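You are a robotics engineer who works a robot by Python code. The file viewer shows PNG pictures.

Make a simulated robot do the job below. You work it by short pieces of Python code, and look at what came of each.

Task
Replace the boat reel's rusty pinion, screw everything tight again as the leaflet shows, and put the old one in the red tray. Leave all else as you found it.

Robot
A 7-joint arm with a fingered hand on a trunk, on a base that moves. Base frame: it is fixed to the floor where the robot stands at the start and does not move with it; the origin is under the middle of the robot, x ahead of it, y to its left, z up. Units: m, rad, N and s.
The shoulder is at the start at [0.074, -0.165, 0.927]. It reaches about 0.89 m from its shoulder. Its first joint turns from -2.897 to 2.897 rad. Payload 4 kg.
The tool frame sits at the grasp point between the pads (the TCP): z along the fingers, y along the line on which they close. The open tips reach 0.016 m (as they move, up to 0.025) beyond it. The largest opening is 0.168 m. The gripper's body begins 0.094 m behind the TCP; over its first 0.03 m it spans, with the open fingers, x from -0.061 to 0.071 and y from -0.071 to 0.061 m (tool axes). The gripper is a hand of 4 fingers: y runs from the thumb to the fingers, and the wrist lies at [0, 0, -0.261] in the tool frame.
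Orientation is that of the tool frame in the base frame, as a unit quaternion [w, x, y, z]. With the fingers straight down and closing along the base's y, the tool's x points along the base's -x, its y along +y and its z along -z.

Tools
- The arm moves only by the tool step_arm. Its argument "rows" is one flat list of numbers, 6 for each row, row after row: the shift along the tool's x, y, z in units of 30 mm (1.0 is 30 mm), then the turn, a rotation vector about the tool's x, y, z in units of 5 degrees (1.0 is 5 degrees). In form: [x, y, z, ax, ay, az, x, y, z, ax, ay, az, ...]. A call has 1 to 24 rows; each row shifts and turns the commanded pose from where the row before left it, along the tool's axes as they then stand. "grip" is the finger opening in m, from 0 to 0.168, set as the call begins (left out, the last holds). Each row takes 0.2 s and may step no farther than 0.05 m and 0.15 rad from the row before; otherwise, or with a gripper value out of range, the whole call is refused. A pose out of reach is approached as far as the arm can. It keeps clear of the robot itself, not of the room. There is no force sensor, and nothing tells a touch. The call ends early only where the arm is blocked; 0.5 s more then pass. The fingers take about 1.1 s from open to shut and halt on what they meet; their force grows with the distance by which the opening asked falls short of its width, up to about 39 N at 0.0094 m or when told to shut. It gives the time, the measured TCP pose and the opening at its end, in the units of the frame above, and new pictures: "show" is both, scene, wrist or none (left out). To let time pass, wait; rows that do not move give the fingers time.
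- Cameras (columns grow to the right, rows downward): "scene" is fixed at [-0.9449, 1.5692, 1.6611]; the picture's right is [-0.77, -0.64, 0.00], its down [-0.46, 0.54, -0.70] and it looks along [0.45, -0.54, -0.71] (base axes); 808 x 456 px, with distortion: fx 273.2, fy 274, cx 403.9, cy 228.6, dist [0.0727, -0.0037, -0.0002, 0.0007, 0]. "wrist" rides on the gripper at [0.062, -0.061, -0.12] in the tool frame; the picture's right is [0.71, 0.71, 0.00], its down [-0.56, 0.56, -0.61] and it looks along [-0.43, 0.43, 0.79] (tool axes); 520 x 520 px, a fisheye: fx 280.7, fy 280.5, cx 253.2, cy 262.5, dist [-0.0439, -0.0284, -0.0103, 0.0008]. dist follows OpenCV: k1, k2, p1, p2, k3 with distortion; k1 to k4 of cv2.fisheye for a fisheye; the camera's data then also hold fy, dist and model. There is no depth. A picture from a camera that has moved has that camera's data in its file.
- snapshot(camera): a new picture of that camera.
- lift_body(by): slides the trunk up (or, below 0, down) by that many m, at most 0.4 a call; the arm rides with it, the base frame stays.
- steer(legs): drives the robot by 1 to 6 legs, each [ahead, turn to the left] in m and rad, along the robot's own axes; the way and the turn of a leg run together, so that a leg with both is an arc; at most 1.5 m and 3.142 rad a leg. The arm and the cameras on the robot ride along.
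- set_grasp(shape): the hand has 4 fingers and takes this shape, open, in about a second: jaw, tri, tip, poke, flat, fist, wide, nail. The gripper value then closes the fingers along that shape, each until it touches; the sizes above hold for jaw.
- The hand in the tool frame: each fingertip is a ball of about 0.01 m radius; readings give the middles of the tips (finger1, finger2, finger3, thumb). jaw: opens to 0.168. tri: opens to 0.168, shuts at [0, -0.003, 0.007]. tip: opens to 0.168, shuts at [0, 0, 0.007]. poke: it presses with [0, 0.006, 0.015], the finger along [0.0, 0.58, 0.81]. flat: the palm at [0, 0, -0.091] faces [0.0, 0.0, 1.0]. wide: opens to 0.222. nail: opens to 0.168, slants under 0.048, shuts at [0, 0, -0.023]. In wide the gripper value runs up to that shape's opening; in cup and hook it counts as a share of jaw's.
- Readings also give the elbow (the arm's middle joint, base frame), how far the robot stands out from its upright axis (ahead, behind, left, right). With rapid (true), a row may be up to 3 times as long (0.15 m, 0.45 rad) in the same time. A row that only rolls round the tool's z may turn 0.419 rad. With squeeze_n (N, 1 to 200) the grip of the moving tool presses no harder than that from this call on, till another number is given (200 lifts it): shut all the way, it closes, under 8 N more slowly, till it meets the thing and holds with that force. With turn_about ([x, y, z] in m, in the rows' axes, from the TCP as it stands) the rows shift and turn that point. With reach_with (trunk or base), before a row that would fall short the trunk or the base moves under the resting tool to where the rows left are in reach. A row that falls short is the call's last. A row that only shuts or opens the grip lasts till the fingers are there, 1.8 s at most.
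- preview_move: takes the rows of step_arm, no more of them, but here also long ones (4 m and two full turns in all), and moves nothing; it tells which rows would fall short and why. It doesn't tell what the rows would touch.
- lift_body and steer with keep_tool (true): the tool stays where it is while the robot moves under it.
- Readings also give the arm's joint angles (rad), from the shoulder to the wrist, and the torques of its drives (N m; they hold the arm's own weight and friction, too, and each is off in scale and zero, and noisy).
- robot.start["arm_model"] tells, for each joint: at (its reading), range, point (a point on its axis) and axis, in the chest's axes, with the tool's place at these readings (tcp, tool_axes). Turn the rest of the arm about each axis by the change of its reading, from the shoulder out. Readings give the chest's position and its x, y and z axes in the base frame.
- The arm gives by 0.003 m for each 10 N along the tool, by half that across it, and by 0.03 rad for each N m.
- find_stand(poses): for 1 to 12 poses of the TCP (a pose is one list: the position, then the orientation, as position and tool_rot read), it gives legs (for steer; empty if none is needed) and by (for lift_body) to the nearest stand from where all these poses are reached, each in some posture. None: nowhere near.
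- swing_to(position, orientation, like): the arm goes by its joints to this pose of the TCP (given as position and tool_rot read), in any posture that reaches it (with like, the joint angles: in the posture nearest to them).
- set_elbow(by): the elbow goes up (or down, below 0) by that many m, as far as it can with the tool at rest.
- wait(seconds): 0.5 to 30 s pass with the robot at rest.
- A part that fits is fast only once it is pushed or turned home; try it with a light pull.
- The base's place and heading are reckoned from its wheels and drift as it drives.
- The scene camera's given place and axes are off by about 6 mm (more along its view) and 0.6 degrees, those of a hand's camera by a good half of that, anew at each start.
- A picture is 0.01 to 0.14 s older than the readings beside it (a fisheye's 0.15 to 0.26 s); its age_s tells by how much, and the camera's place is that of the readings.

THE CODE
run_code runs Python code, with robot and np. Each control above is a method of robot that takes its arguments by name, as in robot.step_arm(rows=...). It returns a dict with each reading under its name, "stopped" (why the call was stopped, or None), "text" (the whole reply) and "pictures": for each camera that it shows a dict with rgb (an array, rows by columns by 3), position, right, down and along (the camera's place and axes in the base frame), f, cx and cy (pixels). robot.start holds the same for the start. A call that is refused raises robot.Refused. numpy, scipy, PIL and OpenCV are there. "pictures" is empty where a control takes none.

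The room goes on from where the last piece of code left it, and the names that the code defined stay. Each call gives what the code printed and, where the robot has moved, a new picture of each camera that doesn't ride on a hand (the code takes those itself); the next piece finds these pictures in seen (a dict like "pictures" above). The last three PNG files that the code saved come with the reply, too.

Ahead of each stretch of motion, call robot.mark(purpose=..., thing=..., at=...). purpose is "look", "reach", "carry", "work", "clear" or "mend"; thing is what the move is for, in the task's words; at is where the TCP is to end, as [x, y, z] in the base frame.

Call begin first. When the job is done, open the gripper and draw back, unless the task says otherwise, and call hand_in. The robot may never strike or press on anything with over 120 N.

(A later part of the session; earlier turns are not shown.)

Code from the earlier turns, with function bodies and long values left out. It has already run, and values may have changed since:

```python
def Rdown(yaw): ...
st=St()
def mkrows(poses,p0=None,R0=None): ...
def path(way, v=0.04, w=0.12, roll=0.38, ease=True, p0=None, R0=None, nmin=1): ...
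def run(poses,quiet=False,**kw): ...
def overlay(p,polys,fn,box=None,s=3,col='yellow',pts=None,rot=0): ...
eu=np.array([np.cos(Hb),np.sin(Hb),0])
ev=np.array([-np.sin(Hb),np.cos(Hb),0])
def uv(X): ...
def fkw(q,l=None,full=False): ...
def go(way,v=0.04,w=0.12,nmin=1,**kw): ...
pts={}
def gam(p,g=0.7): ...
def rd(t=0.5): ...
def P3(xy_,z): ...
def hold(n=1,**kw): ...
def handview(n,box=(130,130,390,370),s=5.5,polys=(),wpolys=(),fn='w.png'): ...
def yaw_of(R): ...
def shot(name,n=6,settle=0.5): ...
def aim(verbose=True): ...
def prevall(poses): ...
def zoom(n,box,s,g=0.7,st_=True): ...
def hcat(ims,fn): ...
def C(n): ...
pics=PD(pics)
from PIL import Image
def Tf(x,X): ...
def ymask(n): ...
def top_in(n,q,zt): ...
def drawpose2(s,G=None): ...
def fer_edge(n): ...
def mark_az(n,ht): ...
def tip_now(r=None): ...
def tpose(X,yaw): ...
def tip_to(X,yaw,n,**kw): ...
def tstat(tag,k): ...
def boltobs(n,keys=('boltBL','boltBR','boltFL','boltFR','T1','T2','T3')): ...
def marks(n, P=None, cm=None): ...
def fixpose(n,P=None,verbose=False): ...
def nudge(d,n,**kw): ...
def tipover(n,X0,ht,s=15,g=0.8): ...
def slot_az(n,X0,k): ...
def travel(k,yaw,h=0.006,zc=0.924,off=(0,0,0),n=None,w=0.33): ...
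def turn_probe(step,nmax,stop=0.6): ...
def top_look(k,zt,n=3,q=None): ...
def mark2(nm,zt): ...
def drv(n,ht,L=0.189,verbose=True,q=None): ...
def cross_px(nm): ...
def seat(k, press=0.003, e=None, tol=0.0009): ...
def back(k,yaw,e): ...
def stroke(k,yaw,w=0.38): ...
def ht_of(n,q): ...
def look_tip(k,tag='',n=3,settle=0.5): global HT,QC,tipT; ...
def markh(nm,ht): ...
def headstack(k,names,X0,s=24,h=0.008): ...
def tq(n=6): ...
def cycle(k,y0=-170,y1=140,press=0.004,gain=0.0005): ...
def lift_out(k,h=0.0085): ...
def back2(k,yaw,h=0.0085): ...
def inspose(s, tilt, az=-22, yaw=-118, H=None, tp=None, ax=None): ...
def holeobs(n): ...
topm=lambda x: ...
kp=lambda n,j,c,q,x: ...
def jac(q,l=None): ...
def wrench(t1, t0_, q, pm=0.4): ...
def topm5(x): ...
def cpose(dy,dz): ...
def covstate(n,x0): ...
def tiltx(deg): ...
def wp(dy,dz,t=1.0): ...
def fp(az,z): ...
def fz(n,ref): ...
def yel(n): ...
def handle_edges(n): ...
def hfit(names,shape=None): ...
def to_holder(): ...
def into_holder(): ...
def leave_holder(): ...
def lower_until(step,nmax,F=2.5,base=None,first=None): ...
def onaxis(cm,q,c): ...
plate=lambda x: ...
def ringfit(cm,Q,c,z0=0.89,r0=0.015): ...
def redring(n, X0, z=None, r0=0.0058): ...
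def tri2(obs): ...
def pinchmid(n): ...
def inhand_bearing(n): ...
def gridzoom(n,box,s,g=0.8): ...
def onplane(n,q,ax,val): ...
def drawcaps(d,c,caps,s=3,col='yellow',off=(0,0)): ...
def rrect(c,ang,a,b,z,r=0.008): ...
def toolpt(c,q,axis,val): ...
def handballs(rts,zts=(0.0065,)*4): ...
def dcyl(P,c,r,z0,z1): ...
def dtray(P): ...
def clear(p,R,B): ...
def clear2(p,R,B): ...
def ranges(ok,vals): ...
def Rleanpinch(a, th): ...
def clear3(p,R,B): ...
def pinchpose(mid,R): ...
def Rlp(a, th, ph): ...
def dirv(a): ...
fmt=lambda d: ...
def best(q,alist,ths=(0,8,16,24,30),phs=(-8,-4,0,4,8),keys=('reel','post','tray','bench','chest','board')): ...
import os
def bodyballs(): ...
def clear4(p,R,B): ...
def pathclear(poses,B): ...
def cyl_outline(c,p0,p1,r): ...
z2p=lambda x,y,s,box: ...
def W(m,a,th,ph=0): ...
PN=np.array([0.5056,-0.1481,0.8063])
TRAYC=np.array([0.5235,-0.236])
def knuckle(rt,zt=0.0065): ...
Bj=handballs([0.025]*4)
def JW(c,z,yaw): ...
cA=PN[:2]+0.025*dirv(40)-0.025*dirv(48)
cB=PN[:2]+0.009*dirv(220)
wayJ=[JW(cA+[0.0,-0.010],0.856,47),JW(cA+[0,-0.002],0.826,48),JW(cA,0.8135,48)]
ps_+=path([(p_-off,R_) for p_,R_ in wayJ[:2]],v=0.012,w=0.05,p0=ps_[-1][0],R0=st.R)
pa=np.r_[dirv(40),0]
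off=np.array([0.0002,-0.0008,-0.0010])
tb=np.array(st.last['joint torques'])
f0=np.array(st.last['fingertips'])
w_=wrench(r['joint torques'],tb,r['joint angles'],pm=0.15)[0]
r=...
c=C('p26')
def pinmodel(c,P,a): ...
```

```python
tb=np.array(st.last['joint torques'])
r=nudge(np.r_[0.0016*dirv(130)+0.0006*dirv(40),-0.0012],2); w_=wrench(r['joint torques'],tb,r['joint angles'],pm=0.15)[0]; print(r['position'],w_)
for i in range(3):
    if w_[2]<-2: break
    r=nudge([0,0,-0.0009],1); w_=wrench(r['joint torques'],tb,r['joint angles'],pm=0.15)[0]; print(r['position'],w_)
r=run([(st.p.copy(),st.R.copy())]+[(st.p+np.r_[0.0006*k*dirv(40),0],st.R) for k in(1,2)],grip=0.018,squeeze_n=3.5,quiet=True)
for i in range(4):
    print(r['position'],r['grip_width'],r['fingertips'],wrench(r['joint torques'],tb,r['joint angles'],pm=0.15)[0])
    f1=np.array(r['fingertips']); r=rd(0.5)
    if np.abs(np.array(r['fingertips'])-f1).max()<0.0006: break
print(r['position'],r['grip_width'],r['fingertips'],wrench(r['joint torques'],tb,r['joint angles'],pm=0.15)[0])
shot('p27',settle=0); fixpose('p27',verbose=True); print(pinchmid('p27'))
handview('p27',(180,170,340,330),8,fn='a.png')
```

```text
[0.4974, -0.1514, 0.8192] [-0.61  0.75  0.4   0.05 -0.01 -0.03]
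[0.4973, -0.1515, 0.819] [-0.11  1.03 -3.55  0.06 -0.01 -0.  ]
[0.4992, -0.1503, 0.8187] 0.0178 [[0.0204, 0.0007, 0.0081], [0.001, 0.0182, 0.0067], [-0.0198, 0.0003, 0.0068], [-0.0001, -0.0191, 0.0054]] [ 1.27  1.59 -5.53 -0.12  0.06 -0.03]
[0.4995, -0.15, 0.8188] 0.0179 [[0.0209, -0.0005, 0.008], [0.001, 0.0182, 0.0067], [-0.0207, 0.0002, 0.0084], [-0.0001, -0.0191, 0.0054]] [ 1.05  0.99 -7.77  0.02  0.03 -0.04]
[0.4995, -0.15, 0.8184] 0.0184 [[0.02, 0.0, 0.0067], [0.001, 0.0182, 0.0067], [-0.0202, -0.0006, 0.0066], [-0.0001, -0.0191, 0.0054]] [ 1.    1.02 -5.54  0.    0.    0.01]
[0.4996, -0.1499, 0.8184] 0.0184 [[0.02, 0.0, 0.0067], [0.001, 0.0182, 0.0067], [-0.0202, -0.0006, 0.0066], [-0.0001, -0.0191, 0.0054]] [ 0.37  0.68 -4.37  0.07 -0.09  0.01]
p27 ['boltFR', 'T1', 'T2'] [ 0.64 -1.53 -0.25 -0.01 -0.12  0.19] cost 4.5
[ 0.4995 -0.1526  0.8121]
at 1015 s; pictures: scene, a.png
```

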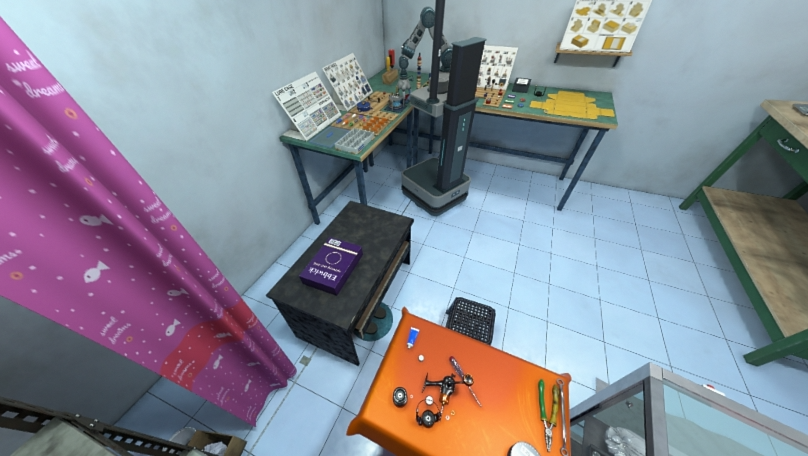

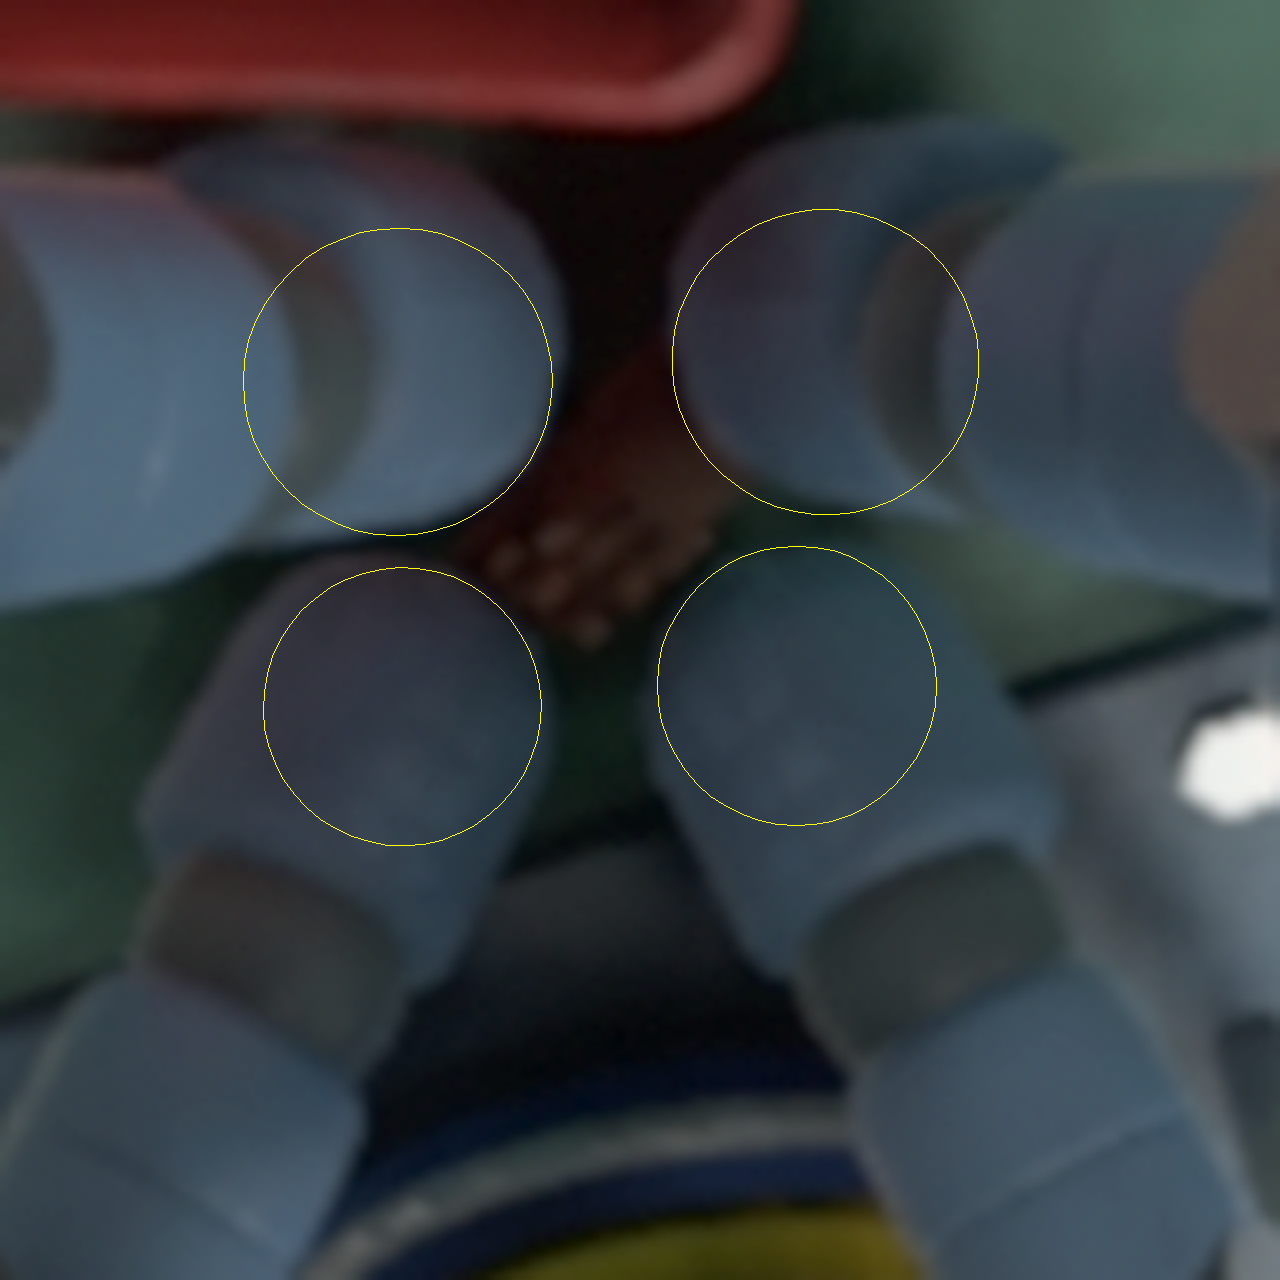

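```python
robot.mark(purpose='carry',thing='rusty pinion into the red tray',at=[0.526,-0.222,0.826])
r=nudge([0.0005,-0.001,0.012],3); print(r['position'],r['grip_width'],r['fingertips'])
p=robot.snapshot(camera='wrist')['pictures']['wrist']; 
def held_score(rgb,ref): 
    a=rgb[225:250,240:268].astype(float); b=ref[225:250,240:268].astype(float); a=a-a.mean((0,1)); b=b-b.mean((0,1)); return (a*b).sum()/np.sqrt((a*a).sum()*(b*b).sum())
print(held_score(p['rgb'],pics['p27']['rgb']))
Image.fromarray((np.clip(p['rgb'][170:330,180:340]/200,0,1)**0.6*255).astype(np.uint8)).resize((1280,1280),Image.BICUBIC).save('a.png')
```

```text
[0.4993, -0.1515, 0.8276] 0.018 [[0.0128, 0.0007, 0.004], [0.001, 0.0182, 0.0067], [-0.0146, 0.0006, 0.0048], [-0.0001, -0.0191, 0.0054]]
0.6308894163514758
at 1016 s; pictures: scene, a.png
```

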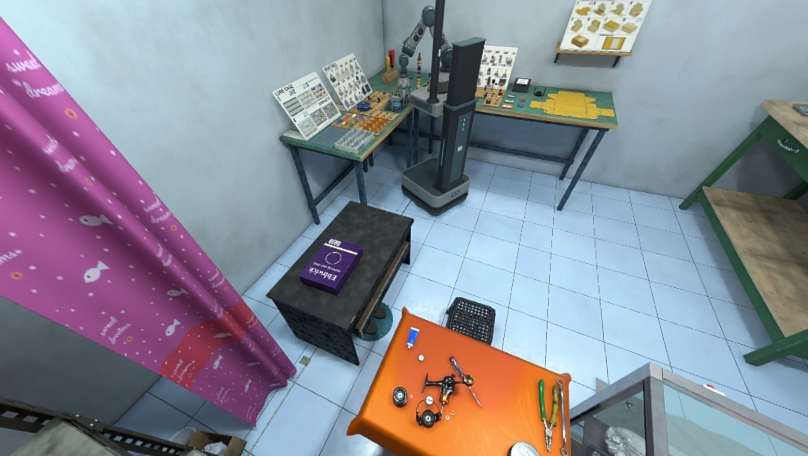

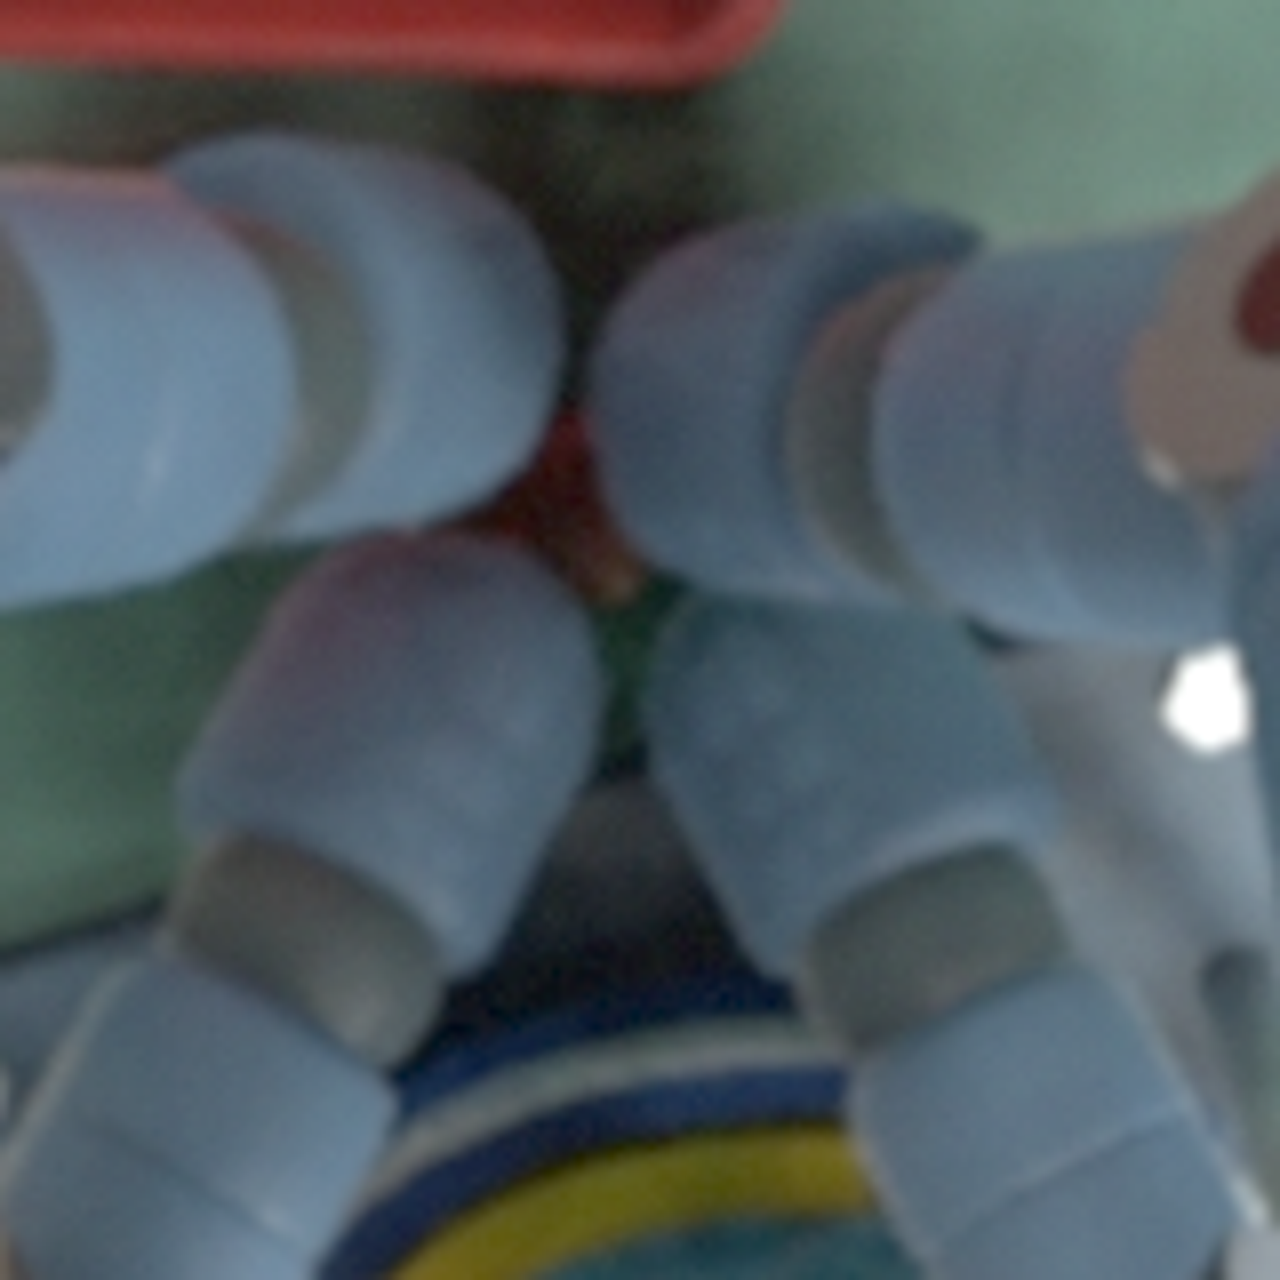

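```python
def handballs2(tips):
    B=[]
    for k,(rt,zt) in enumerate(tips):
        d=np.array([[1,0],[0,1],[-1,0],[0,-1]][k],float); rk,zk=knuckle(rt,zt)
        for u in np.linspace(0,1,9): B.append([*(d*(rt+(rk-rt)*u)),zt+(zk-zt)*u,0.0105+0.002*u,k])
        for u in np.linspace(0.15,1,7): B.append([*(d*(rk+(0.04-rk)*u)),zk+(-0.105-zk)*u,0.0125,k])
    return np.array(B)
Bn1=handballs2([(0.124,-0.036),(0.021,-0.023),(0.124,-0.036),(0.021,-0.023)]); Bn2=handballs2([(0.105,-0.029),(0.014,-0.023),(0.105,-0.029),(0.014,-0.023)])
print(knuckle(0.021,-0.023),knuckle(0.124,-0.036))
def clearN(p,R,B):
    d=clear4(p,R,B); P=p+B[:,:3]@R.T; r=B[:,3]; v=P[:,:2]@ev[:2]; u=P[:,:2]@eu[:2]
    a=np.maximum(-0.262-v,np.maximum(0.383-u,u-0.527)); b=P[:,2]-0.803; d['plate']=(np.where((a>0)&(b>0),np.hypot(a,b),np.maximum(a,b))-r).min()
    d['pegs']=min((dcyl(P,pts[k],0.0075,0.8,0.821)-r).min() for k in('pg1','T1','T2','T3')); d['bolts']=min((dcyl(P,pts[k],0.005,0.8,0.8085)-r).min() for k in('boltBR','boltFR')); d.pop('bench'); d['body']+=0.010
    return d
out=[]
for x in np.arange(0.50,0.61,0.01):
    for y in np.arange(-0.19,-0.119,0.01):
        if uv(np.array([x,y]))[0]>0.52 or uv(np.array([x,y]))[1]>-0.28: continue
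        for a in range(120,215,5):
            R=Rdown(a-90); p=np.array([x,y,0.8115-0.023]); d1=clearN(p,R,Bn1); d2=clearN(p,R,Bn2); d={k:min(d1[k],d2[k]) for k in d1}; out.append((min(d.values()),round(x,3),round(y,3),a,fmt(d)))
out.sort(key=lambda r:-r[0])
for o in out[:14]: print(round(o[0]*1000,1),o[1:])
```

```text
[ 0.0749 -0.0494] [ 0.1044 -0.0927]
0.0 (np.float64(0.58), np.float64(-0.18), 180, {'reel': 26.4, 'post': 9.1, 'plate': 4.8, 'tray': 0.6, 'chest': 145.4, 'board': 0.0, 'rod': 104.3, 'body': 48.3, 'newpin': 6.7, 'pegs': 18.0, 'bolts': 5.5})
-0.8 (np.float64(0.57), np.float64(-0.18), 180, {'reel': 16.5, 'post': 0.4, 'plate': 4.0, 'tray': -0.8, 'chest': 135.5, 'board': 4.3, 'rod': 101.6, 'body': 43.6, 'newpin': 11.8, 'pegs': 19.5, 'bolts': 2.2})
-1.0 (np.float64(0.52), np.float64(-0.16), 150, {'reel': 15.9, 'post': 1.6, 'plate': 4.0, 'tray': -1.0, 'chest': 85.9, 'board': 5.0, 'rod': 79.2, 'body': 5.2, 'newpin': 60.1, 'pegs': 64.1, 'bolts': 7.2})
-1.3 (np.float64(0.58), np.float64(-0.17), 180, {'reel': 25.4, 'post': 6.5, 'plate': 6.0, 'tray': 7.9, 'chest': 143.6, 'board': -1.3, 'rod': 113.9, 'body': 40.2, 'newpin': 16.1, 'pegs': 9.2, 'bolts': 12.9})
-1.5 (np.float64(0.55), np.float64(-0.15), 165, {'reel': 17.9, 'post': 0.2, 'plate': 7.1, 'tray': -1.1, 'chest': 109.5, 'board': -1.5, 'rod': 109.8, 'body': 8.2, 'newpin': 35.2, 'pegs': 20.3, 'bolts': 23.7})
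-1.5 (np.float64(0.54), np.float64(-0.15), 160, {'reel': 13.6, 'post': -1.5, 'plate': 6.0, 'tray': -1.1, 'chest': 100.5, 'board': -0.6, 'rod': 100.7, 'body': 3.0, 'newpin': 41.6, 'pegs': 32.0, 'bolts': 19.3})
-1.8 (np.float64(0.51), np.float64(-0.19), 120, {'reel': 13.5, 'post': 26.0, 'plate': 18.2, 'tray': -1.8, 'chest': 59.4, 'board': 0.3, 'rod': 59.9, 'body': 35.5, 'newpin': 71.9, 'pegs': 16.9, 'bolts': 19.8})
-1.9 (np.float64(0.56), np.float64(-0.15), 170, {'reel': 20.8, 'post': 2.1, 'plate': 8.1, 'tray': -0.3, 'chest': 119.1, 'board': -1.9, 'rod': 120.5, 'body': 13.9, 'newpin': 32.0, 'pegs': 10.6, 'bolts': 29.0})
-1.9 (np.float64(0.58), np.float64(-0.16), 180, {'reel': 24.5, 'post': 5.8, 'plate': 7.6, 'tray': 6.3, 'chest': 141.8, 'board': -1.9, 'rod': 123.5, 'body': 32.4, 'newpin': 25.7, 'pegs': 1.7, 'bolts': 21.6})
-2.0 (np.float64(0.55), np.float64(-0.14), 165, {'reel': 8.0, 'post': -1.7, 'plate': 8.9, 'tray': 8.2, 'chest': 107.7, 'board': -2.0, 'rod': 119.0, 'body': 0.5, 'newpin': 42.1, 'pegs': 15.2, 'bolts': 23.8})
-2.0 (np.float64(0.54), np.float64(-0.15), 155, {'reel': 7.1, 'post': 6.6, 'plate': 10.4, 'tray': -0.3, 'chest': 101.9, 'board': -2.0, 'rod': 95.9, 'body': 3.6, 'newpin': 41.3, 'pegs': 37.4, 'bolts': 21.0})
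-2.0 (np.float64(0.55), np.float64(-0.15), 150, {'reel': -1.0, 'post': 22.8, 'plate': 11.7, 'tray': -0.6, 'chest': 113.6, 'board': -2.0, 'rod': 94.5, 'body': 10.8, 'newpin': 32.7, 'pegs': 37.0, 'bolts': 30.1})
-2.0 (np.float64(0.55), np.float64(-0.15), 155, {'reel': 5.1, 'post': 15.4, 'plate': 13.2, 'tray': 2.7, 'chest': 111.7, 'board': -2.0, 'rod': 98.9, 'body': 9.7, 'newpin': 32.2, 'pegs': 31.0, 'bolts': 26.8})
-2.0 (np.float64(0.55), np.float64(-0.15), 160, {'reel': 11.4, 'post': 8.1, 'plate': 12.2, 'tray': 0.3, 'chest': 110.3, 'board': -2.0, 'rod': 104.0, 'body': 8.7, 'newpin': 33.1, 'pegs': 25.4, 'bolts': 24.7})
at 1016 s; pictures: none, as the robot has not moved
```

```python
out=[]
for x in np.arange(0.515,0.57,0.004):
    for y in np.arange(-0.164,-0.135,0.002):
        for a in range(141,172,2):
            R=Rdown(a-90); p=np.array([x,y,0.8115-0.023]); d1=clearN(p,R,Bn1); d2=clearN(p,R,Bn2); d={k:min(d1[k],d2[k]) for k in d1}; d['board']=d1['board']; out.append((min(d.values()),float(round(x,3)),float(round(y,3)),a,fmt(d)))
out.sort(key=lambda r:-r[0])
for o in out[:10]: print(round(o[0]*1000,1),o[1:])
shot('p28',settle=0); fixpose('p28',verbose=True); c=C('p28'); print(st.last['fingertips'],pinchmid('p28'))
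handview('p28',(180,170,340,330),8,wpolys=pinmodel(c,np.array([0.4995,-0.1526,0.8063]),pa),fn='a.png')
overlay(gam(C('p28')),[rrect(TRAYC,-9,0.0435,0.0455,0.82)],'b.png',(60,0,400,250),4)
```

```text
5.0 (0.555, -0.146, 159, {'reel': 5.5, 'post': 12.8, 'plate': 13.2, 'tray': 5.2, 'chest': 114.8, 'board': 5.0, 'rod': 108.5, 'body': 9.3, 'newpin': 31.0, 'pegs': 20.9, 'bolts': 28.7})
5.0 (0.555, -0.144, 161, {'reel': 6.1, 'post': 9.4, 'plate': 12.7, 'tray': 6.3, 'chest': 114.0, 'board': 5.0, 'rod': 112.5, 'body': 7.5, 'newpin': 33.3, 'pegs': 17.6, 'bolts': 28.0})
5.0 (0.555, -0.144, 163, {'reel': 8.6, 'post': 6.4, 'plate': 13.5, 'tray': 5.6, 'chest': 113.6, 'board': 5.0, 'rod': 114.9, 'body': 7.2, 'newpin': 34.4, 'pegs': 15.7, 'bolts': 27.2})
5.0 (0.555, -0.142, 163, {'reel': 6.7, 'post': 6.1, 'plate': 12.3, 'tray': 7.5, 'chest': 113.3, 'board': 5.0, 'rod': 116.7, 'body': 5.8, 'newpin': 35.8, 'pegs': 14.6, 'bolts': 27.4})
5.0 (0.559, -0.146, 159, {'reel': 5.3, 'post': 16.6, 'plate': 13.9, 'tray': 5.8, 'chest': 118.7, 'board': 5.0, 'rod': 110.0, 'body': 11.4, 'newpin': 28.0, 'pegs': 18.8, 'bolts': 31.5})
5.0 (0.559, -0.144, 161, {'reel': 5.8, 'post': 13.2, 'plate': 13.5, 'tray': 6.9, 'chest': 117.9, 'board': 5.0, 'rod': 114.1, 'body': 9.8, 'newpin': 30.4, 'pegs': 15.5, 'bolts': 30.8})
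5.0 (0.559, -0.144, 163, {'reel': 8.3, 'post': 10.3, 'plate': 14.3, 'tray': 6.2, 'chest': 117.6, 'board': 5.0, 'rod': 116.5, 'body': 9.6, 'newpin': 31.7, 'pegs': 13.6, 'bolts': 30.0})
5.0 (0.559, -0.144, 165, {'reel': 10.9, 'post': 7.4, 'plate': 14.5, 'tray': 5.7, 'chest': 117.3, 'board': 5.0, 'rod': 118.9, 'body': 9.4, 'newpin': 33.1, 'pegs': 11.8, 'bolts': 29.3})
5.0 (0.559, -0.142, 163, {'reel': 6.3, 'post': 10.0, 'plate': 13.0, 'tray': 8.2, 'chest': 117.2, 'board': 5.0, 'rod': 118.3, 'body': 8.3, 'newpin': 33.2, 'pegs': 12.5, 'bolts': 30.2})
5.0 (0.559, -0.142, 165, {'reel': 8.9, 'post': 7.2, 'plate': 13.8, 'tray': 7.6, 'chest': 116.9, 'board': 5.0, 'rod': 120.7, 'body': 8.1, 'newpin': 34.7, 'pegs': 10.8, 'bolts': 29.4})
p28 ['boltBR', 'boltFR', 'T1', 'T2'] [ 0.91 -2.15  1.01 -0.02 -0.1   0.3 ] cost 17.0
[[0.0128, 0.0007, 0.004], [0.001, 0.0182, 0.0067], [-0.0146, 0.0006, 0.0048], [-0.0001, -0.0191, 0.0054]] [ 0.4999 -0.1548  0.8233]
at 1016 s; pictures: a.png, b.png
```

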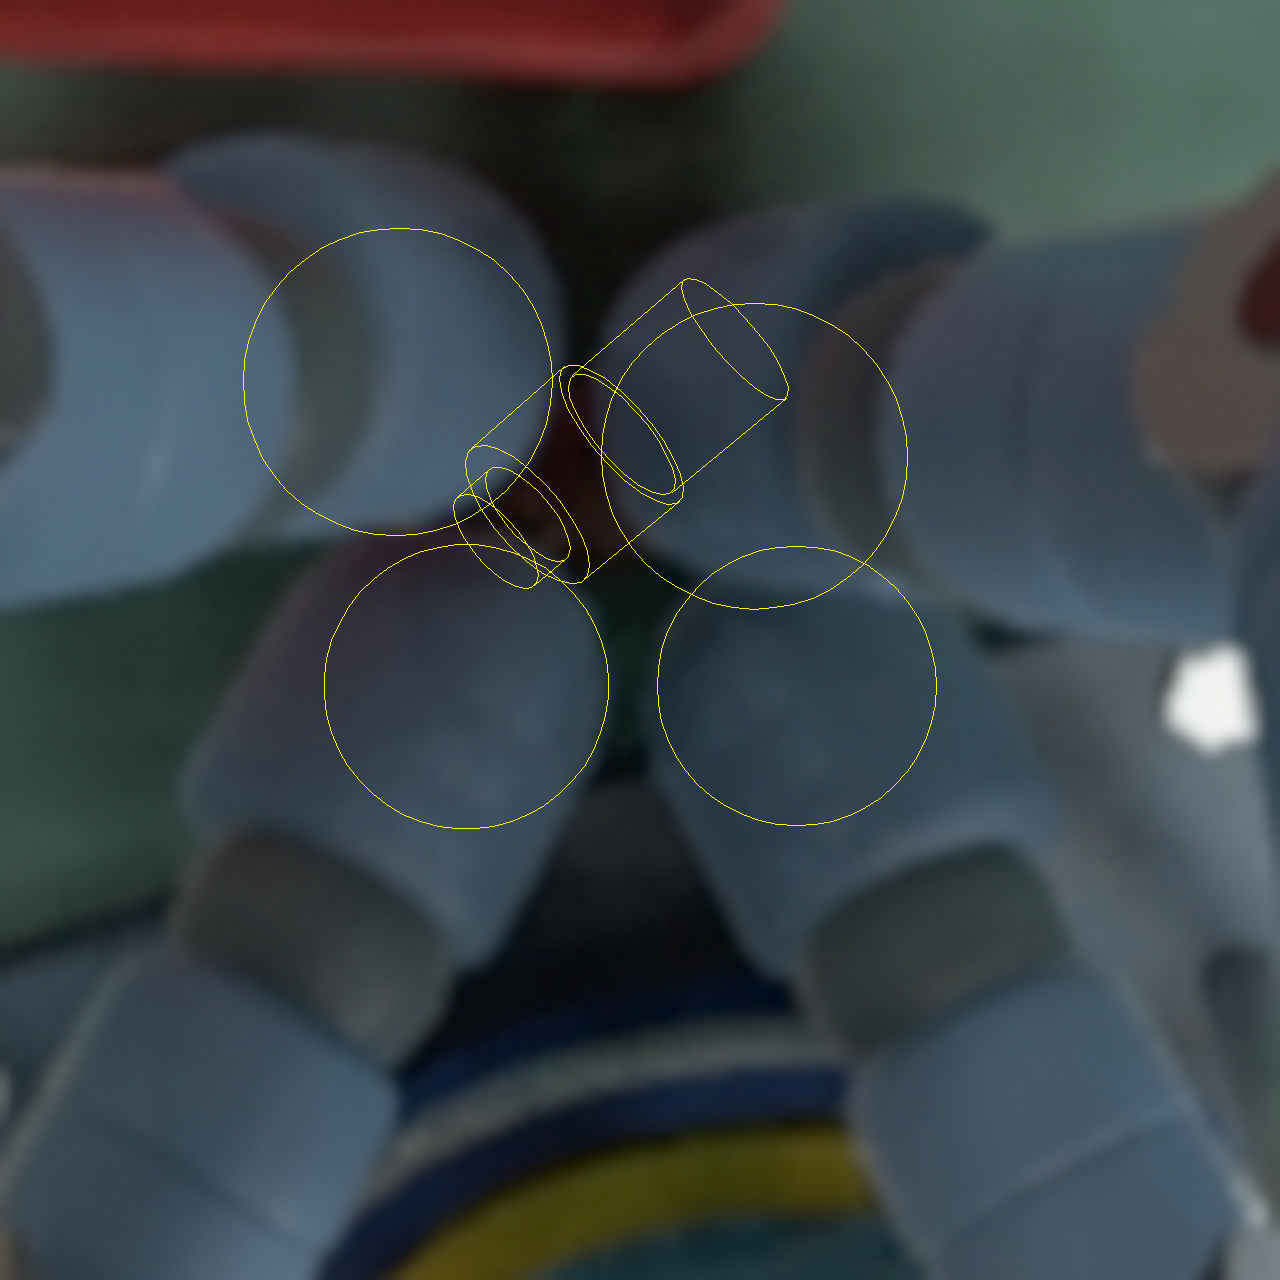

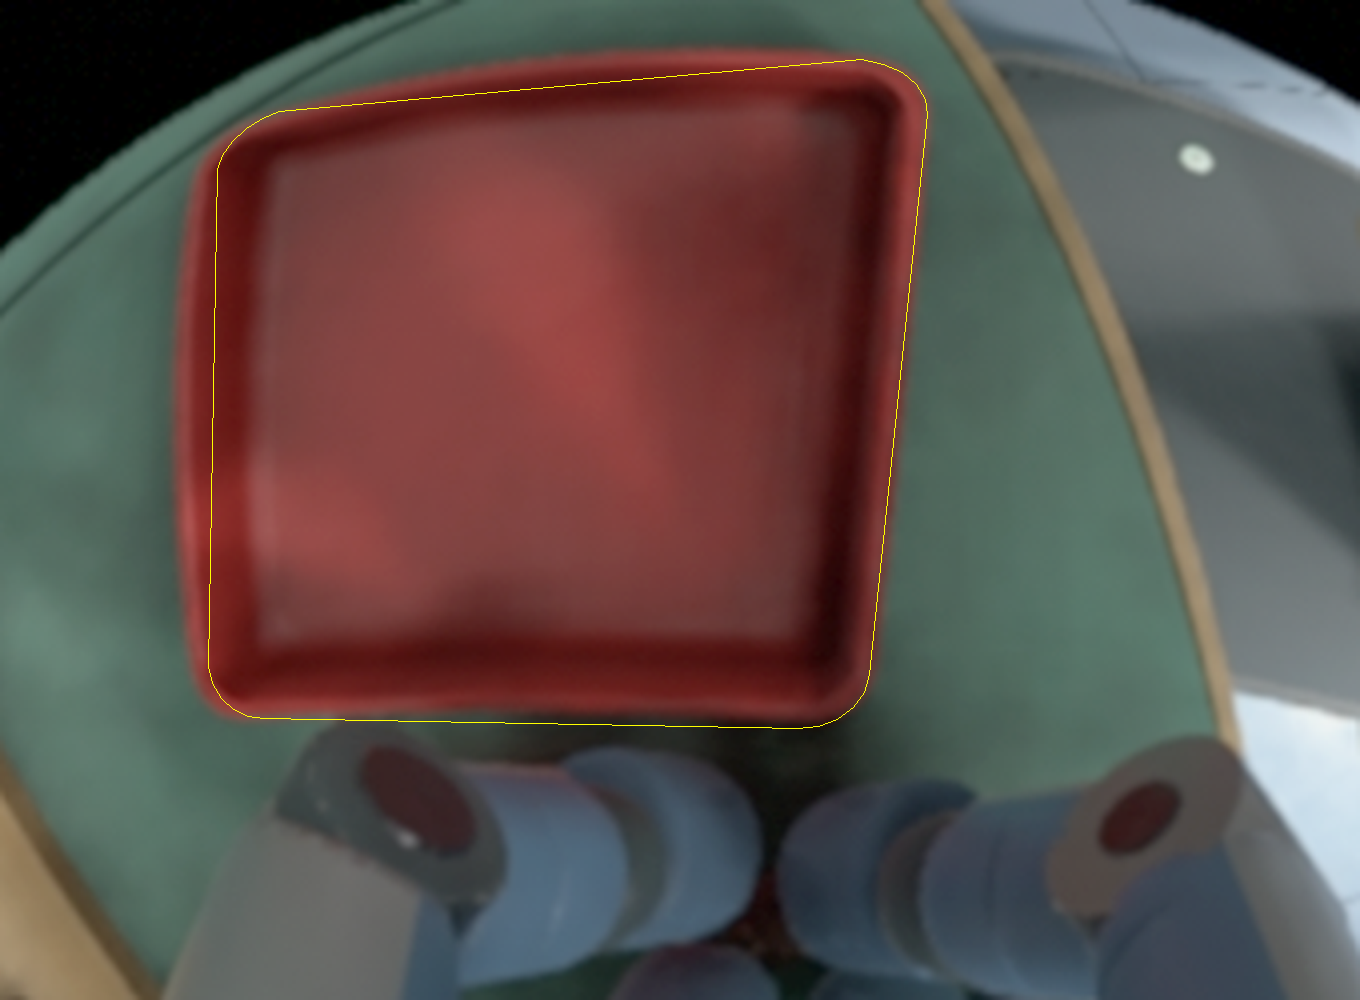

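```python
Bd=handballs([0.021,0.015,0.021,0.015])
cS=np.array([0.4997,-0.1527]); cE=np.array([0.558,-0.144])
for mid_ in [((0.515,-0.154),50),((0.52,-0.153),54),((0.525,-0.152),56)]:
    wayD=[JW(mid_[0],0.8128,mid_[1]),JW(cE,0.8128,72)]; p0_,R0_=JW(cS,0.8128,40.5)
    print(mid_,pathclear(path(wayD,v=0.002,w=0.02,p0=p0_,R0=R0_),Bd))
print(fmt(clearN(*JW(cE,0.8128,72),handballs([0.026]*4))))
R=Rdown(72); print(robot.preview_move(rows=mkrows([(np.array([0.558,-0.144,0.82]),R),(np.array([0.558,-0.144,0.788]),R)]))['text'])
```

```text
((0.515, -0.154), 50) {'reel': 4.2, 'post': 8.9, 'plate': 7.5, 'tray': -1.1, 'bench': 2.3, 'chest': 95.2, 'board': 22.3, 'rod': 82.8, 'body': 1.7, 'newpin': 56.8}
((0.52, -0.153), 54) {'reel': 4.2, 'post': 8.8, 'plate': 7.4, 'tray': -0.5, 'bench': 2.3, 'chest': 95.2, 'board': 22.3, 'rod': 83.8, 'body': 1.6, 'newpin': 56.8}
((0.525, -0.152), 56) {'reel': 4.1, 'post': 8.8, 'plate': 7.4, 'tray': 0.4, 'bench': 2.3, 'chest': 95.2, 'board': 22.3, 'rod': 84.4, 'body': 1.6, 'newpin': 56.8}
{'reel': 12.0, 'post': 16.4, 'plate': 11.3, 'tray': 5.4, 'chest': 131.1, 'board': 15.7, 'rod': 114.9, 'body': 22.4, 'newpin': 50.6, 'pegs': 33.5, 'bolts': 13.0}
every row is in reach
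fingertips at the last pose, as now bent (base frame): [[0.553, -0.159, 0.782], [0.541, -0.139, 0.781], [0.563, -0.129, 0.782], [0.576, -0.15, 0.782]]
at 1016 s; pictures: scene
```

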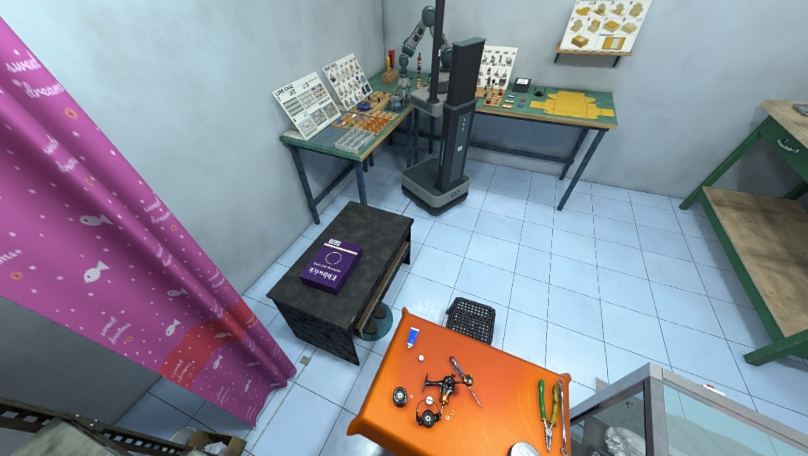

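```python
robot.mark(purpose='mend',thing='rusty pinion, slid along the bench to where the nail pinch fits',at=[0.558,-0.144,0.82])
aim(False); pt=np.array([0.4995,-0.1517,0.8194]); print(st.p)
r=run([(st.p.copy(),st.R.copy())]*2+path([(pt,Rdown(41.5))],v=0.003,w=0.05),grip=0.031,squeeze_n=12); st.yaw=41.5; tb=np.array(r['joint torques'])
shot('p29',settle=0); fixpose('p29'); c=C('p29'); print(st.last['fingertips'],pinchmid('p29'))
handview('p29',(180,170,340,330),7,wpolys=pinmodel(c,np.array([0.4995,-0.1526,0.8063]),pa),fn='a.png')
```

```text
[ 0.4996 -0.1525  0.828 ]
t 1018.1 pos [0.4997, -0.1522, 0.8212] err mm [ 0.2 -0.5  1.8] rot err deg [-0.19  0.17 -0.75] grip 0.0304 stopped None
[[0.0251, 0.0, 0.0074], [-0.0006, 0.0257, 0.0064], [-0.0252, -0.0001, 0.0069], [0.0005, -0.0244, 0.0054]] [ 0.5    -0.1525  0.8166]
at 1018 s; pictures: scene, a.png
```

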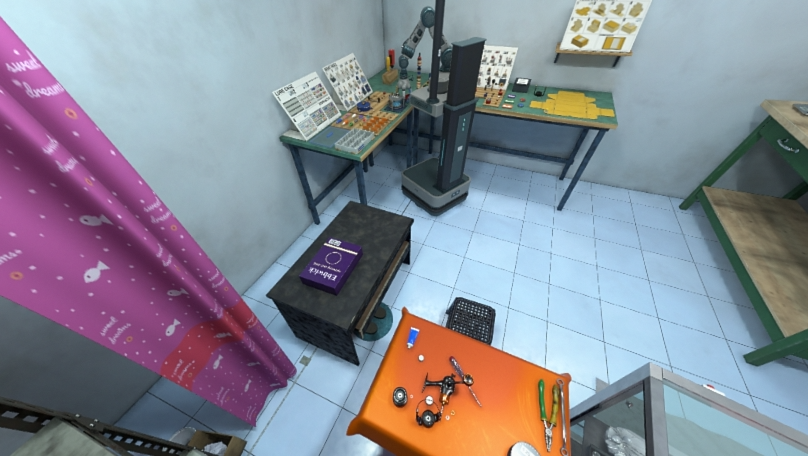

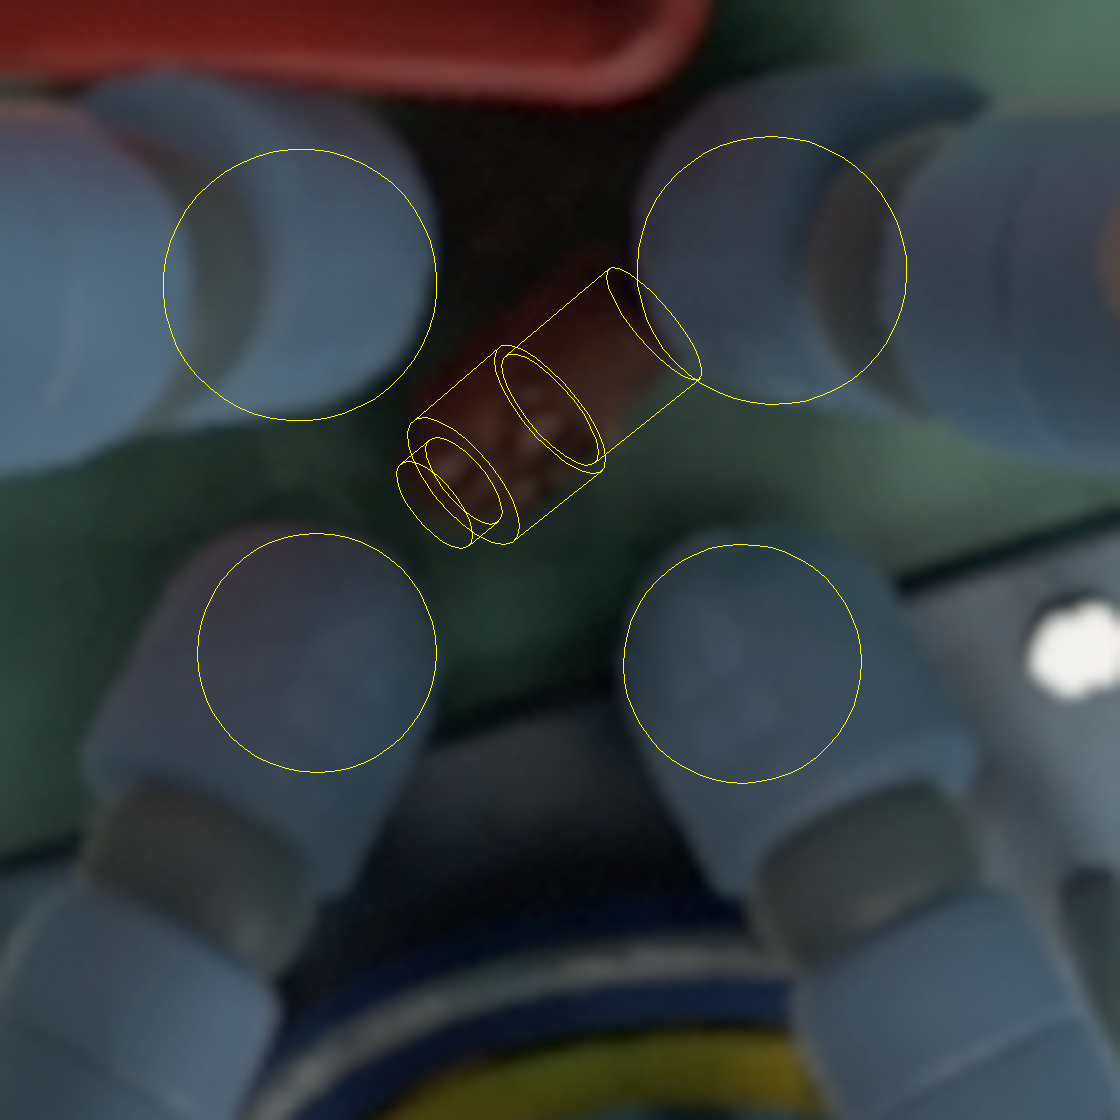

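```python
r=hold(grip=0.010,squeeze_n=3.5,quiet=True); r=rd(0.5); print(r['position'],r['grip_width'],r['fingertips'],wrench(r['joint torques'],tb,r['joint angles'],pm=0.15)[0])
shot('p30',settle=0); c=C('p30')
im1=handview('p30',(180,170,340,330),6,fn='t.png')
ok=r['grip_width']<0.016 and abs(r['fingertips'][0][0]-r['fingertips'][2][0])>0.033
print(ok)
if ok:
    r=go([(np.array([0.525,-0.1495,0.8194]),Rdown(54)),(np.array([0.5575,-0.1432,0.8194]),Rdown(72))],v=0.006,w=0.06); st.yaw=72
    print(r['fingertips'],wrench(r['joint torques'],tb,r['joint angles'],pm=0.15)[0])
shot('p31'); fixpose('p31',verbose=True); print(pinchmid('p31'))
im2=handview('p31',(180,170,340,330),6,fn='t.png'); os.remove('t.png'); hcat([im1,im2],'a.png')
```

```text
[0.4995, -0.1522, 0.8215] 0.0178 [[0.0189, -0.0002, 0.0068], [-0.0001, 0.015, 0.0035], [-0.0197, -0.0001, 0.0061], [0.0, -0.0136, 0.0049]] [ 0.62  0.5  -3.35 -0.12  0.13  0.04]
False
p31 ['boltFR', 'T1', 'T2'] [ 1.1  -1.04 -0.49 -0.02 -0.11  0.2 ] cost 4.8
[ 0.5    -0.1528  0.8167]
at 1027 s; pictures: scene, a.png
```

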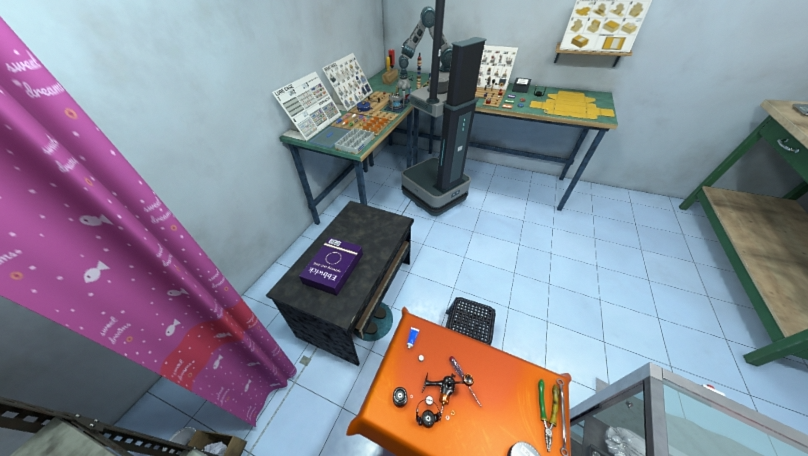

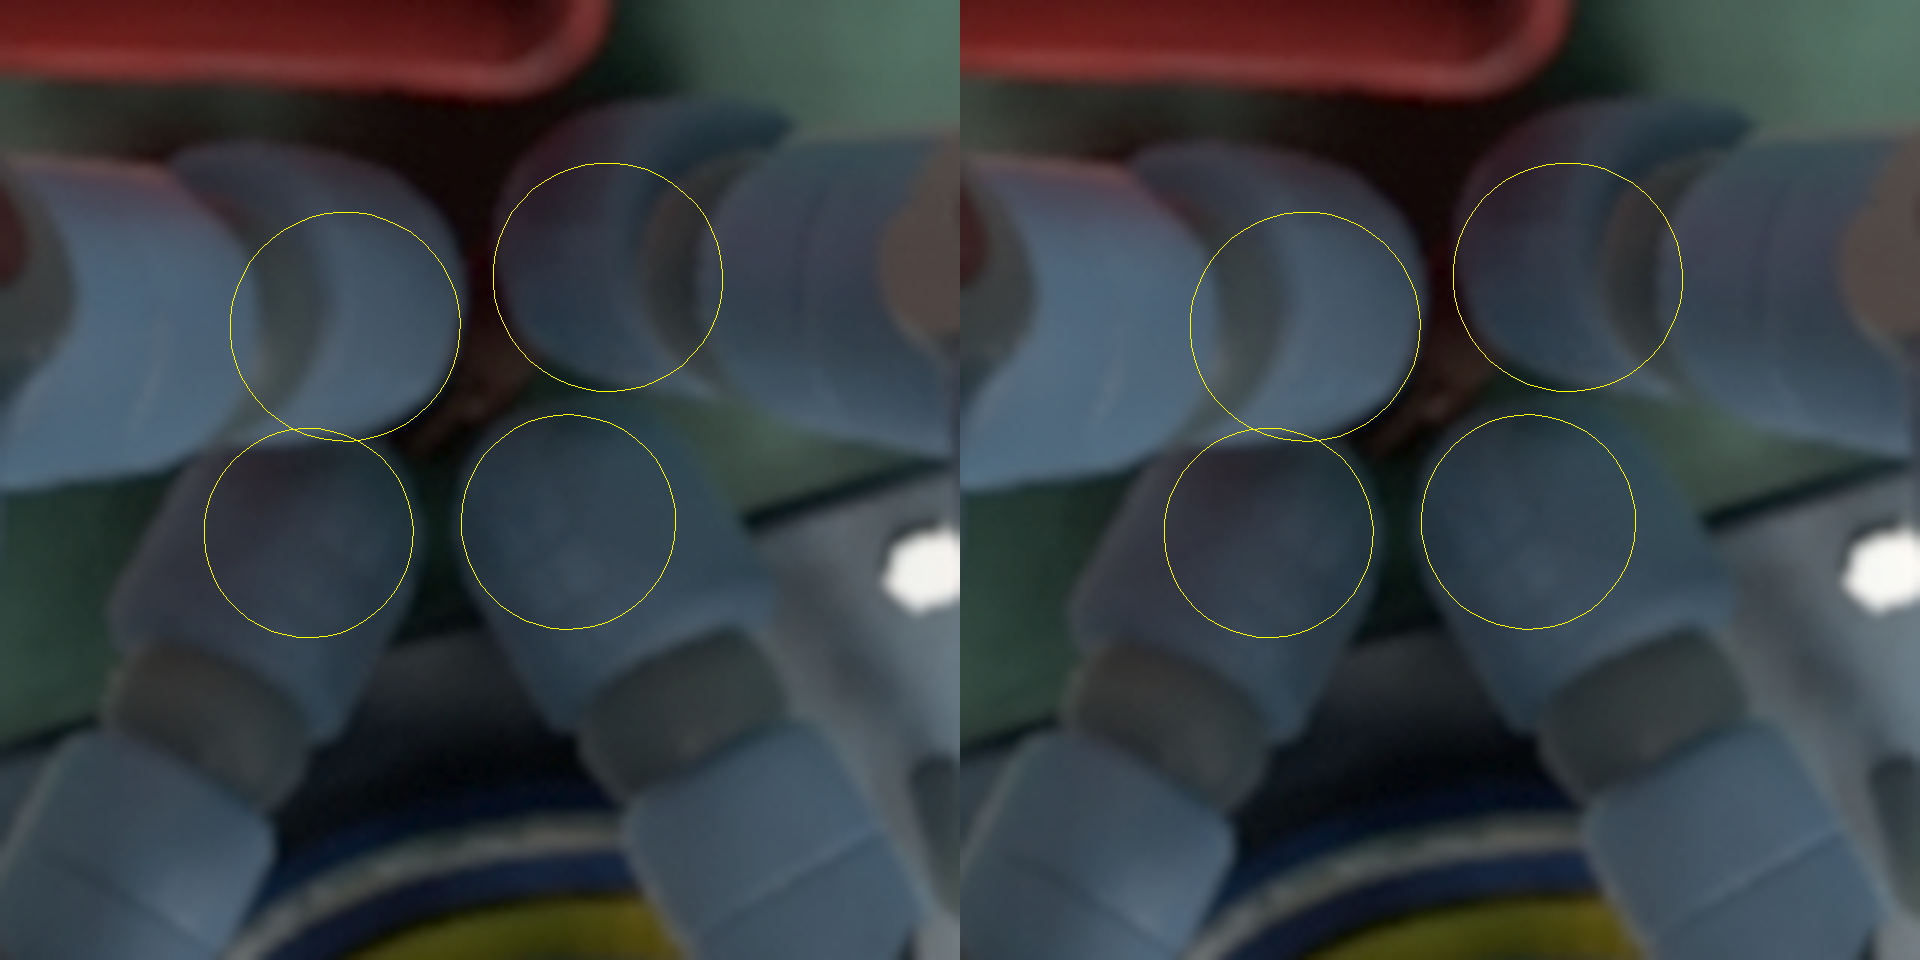

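```python
t26=np.array(pics['p26']['last']['joint torques'])
for n in ('p25','p26','p27','p28','p29','p30','p31'):
    l=pics[n]['last']; print(n,np.round(pics[n]['cmd'][0],4),l['position'],wrench(l['joint torques'],t26,l['joint angles'],pm=0.15)[0][:3],l['fingertips'],np.round(fkw(l['joint angles'])[0],4) if False else '')
zoom('p31',(210,200,300,290),12,g=0.5).save('a.png')
```

```text
p25 [ 0.5077 -0.1521  0.8327] [0.5071, -0.1515, 0.8321] [-0.02  0.19  2.08] [[0.0251, -0.0001, 0.006], [0.0001, 0.0252, 0.0066], [-0.0258, 0.0008, 0.0058], [-0.0002, -0.0246, 0.0066]] 
p26 [ 0.499  -0.1531  0.8197] [0.4987, -0.1544, 0.8193] [0. 0. 0.] [[0.0251, -0.0001, 0.006], [0.0001, 0.0252, 0.0066], [-0.0258, 0.0008, 0.0058], [-0.0002, -0.0246, 0.0066]] 
p27 [ 0.4989 -0.1517  0.817 ] [0.4996, -0.1499, 0.8184] [ 0.37  0.68 -4.37] [[0.02, 0.0, 0.0067], [0.001, 0.0182, 0.0067], [-0.0202, -0.0006, 0.0066], [-0.0001, -0.0191, 0.0054]] 
p28 [ 0.4994 -0.1527  0.829 ] [0.4993, -0.1515, 0.8276] [0.31 0.47 0.6 ] [[0.0128, 0.0007, 0.004], [0.001, 0.0182, 0.0067], [-0.0146, 0.0006, 0.0048], [-0.0001, -0.0191, 0.0054]] 
p29 [ 0.4995 -0.1517  0.8194] [0.4997, -0.1522, 0.8212] [-0.22 -0.07  0.83] [[0.0251, 0.0, 0.0074], [-0.0006, 0.0257, 0.0064], [-0.0252, -0.0001, 0.0069], [0.0005, -0.0244, 0.0054]] 
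p30 [ 0.4995 -0.1517  0.8194] [0.4995, -0.1522, 0.8215] [ 0.4   0.43 -2.51] [[0.0189, -0.0002, 0.0068], [-0.0001, 0.015, 0.0035], [-0.0197, -0.0001, 0.0061], [0.0, -0.0136, 0.0049]] 
p31 [ 0.4995 -0.1517  0.8194] [0.4995, -0.1522, 0.8215] [ 0.5   0.56 -2.08] [[0.0189, -0.0002, 0.0068], [-0.0001, 0.015, 0.0035], [-0.0197, -0.0001, 0.0061], [0.0, -0.0136, 0.0049]]
at 1027 s; pictures: a.png
```

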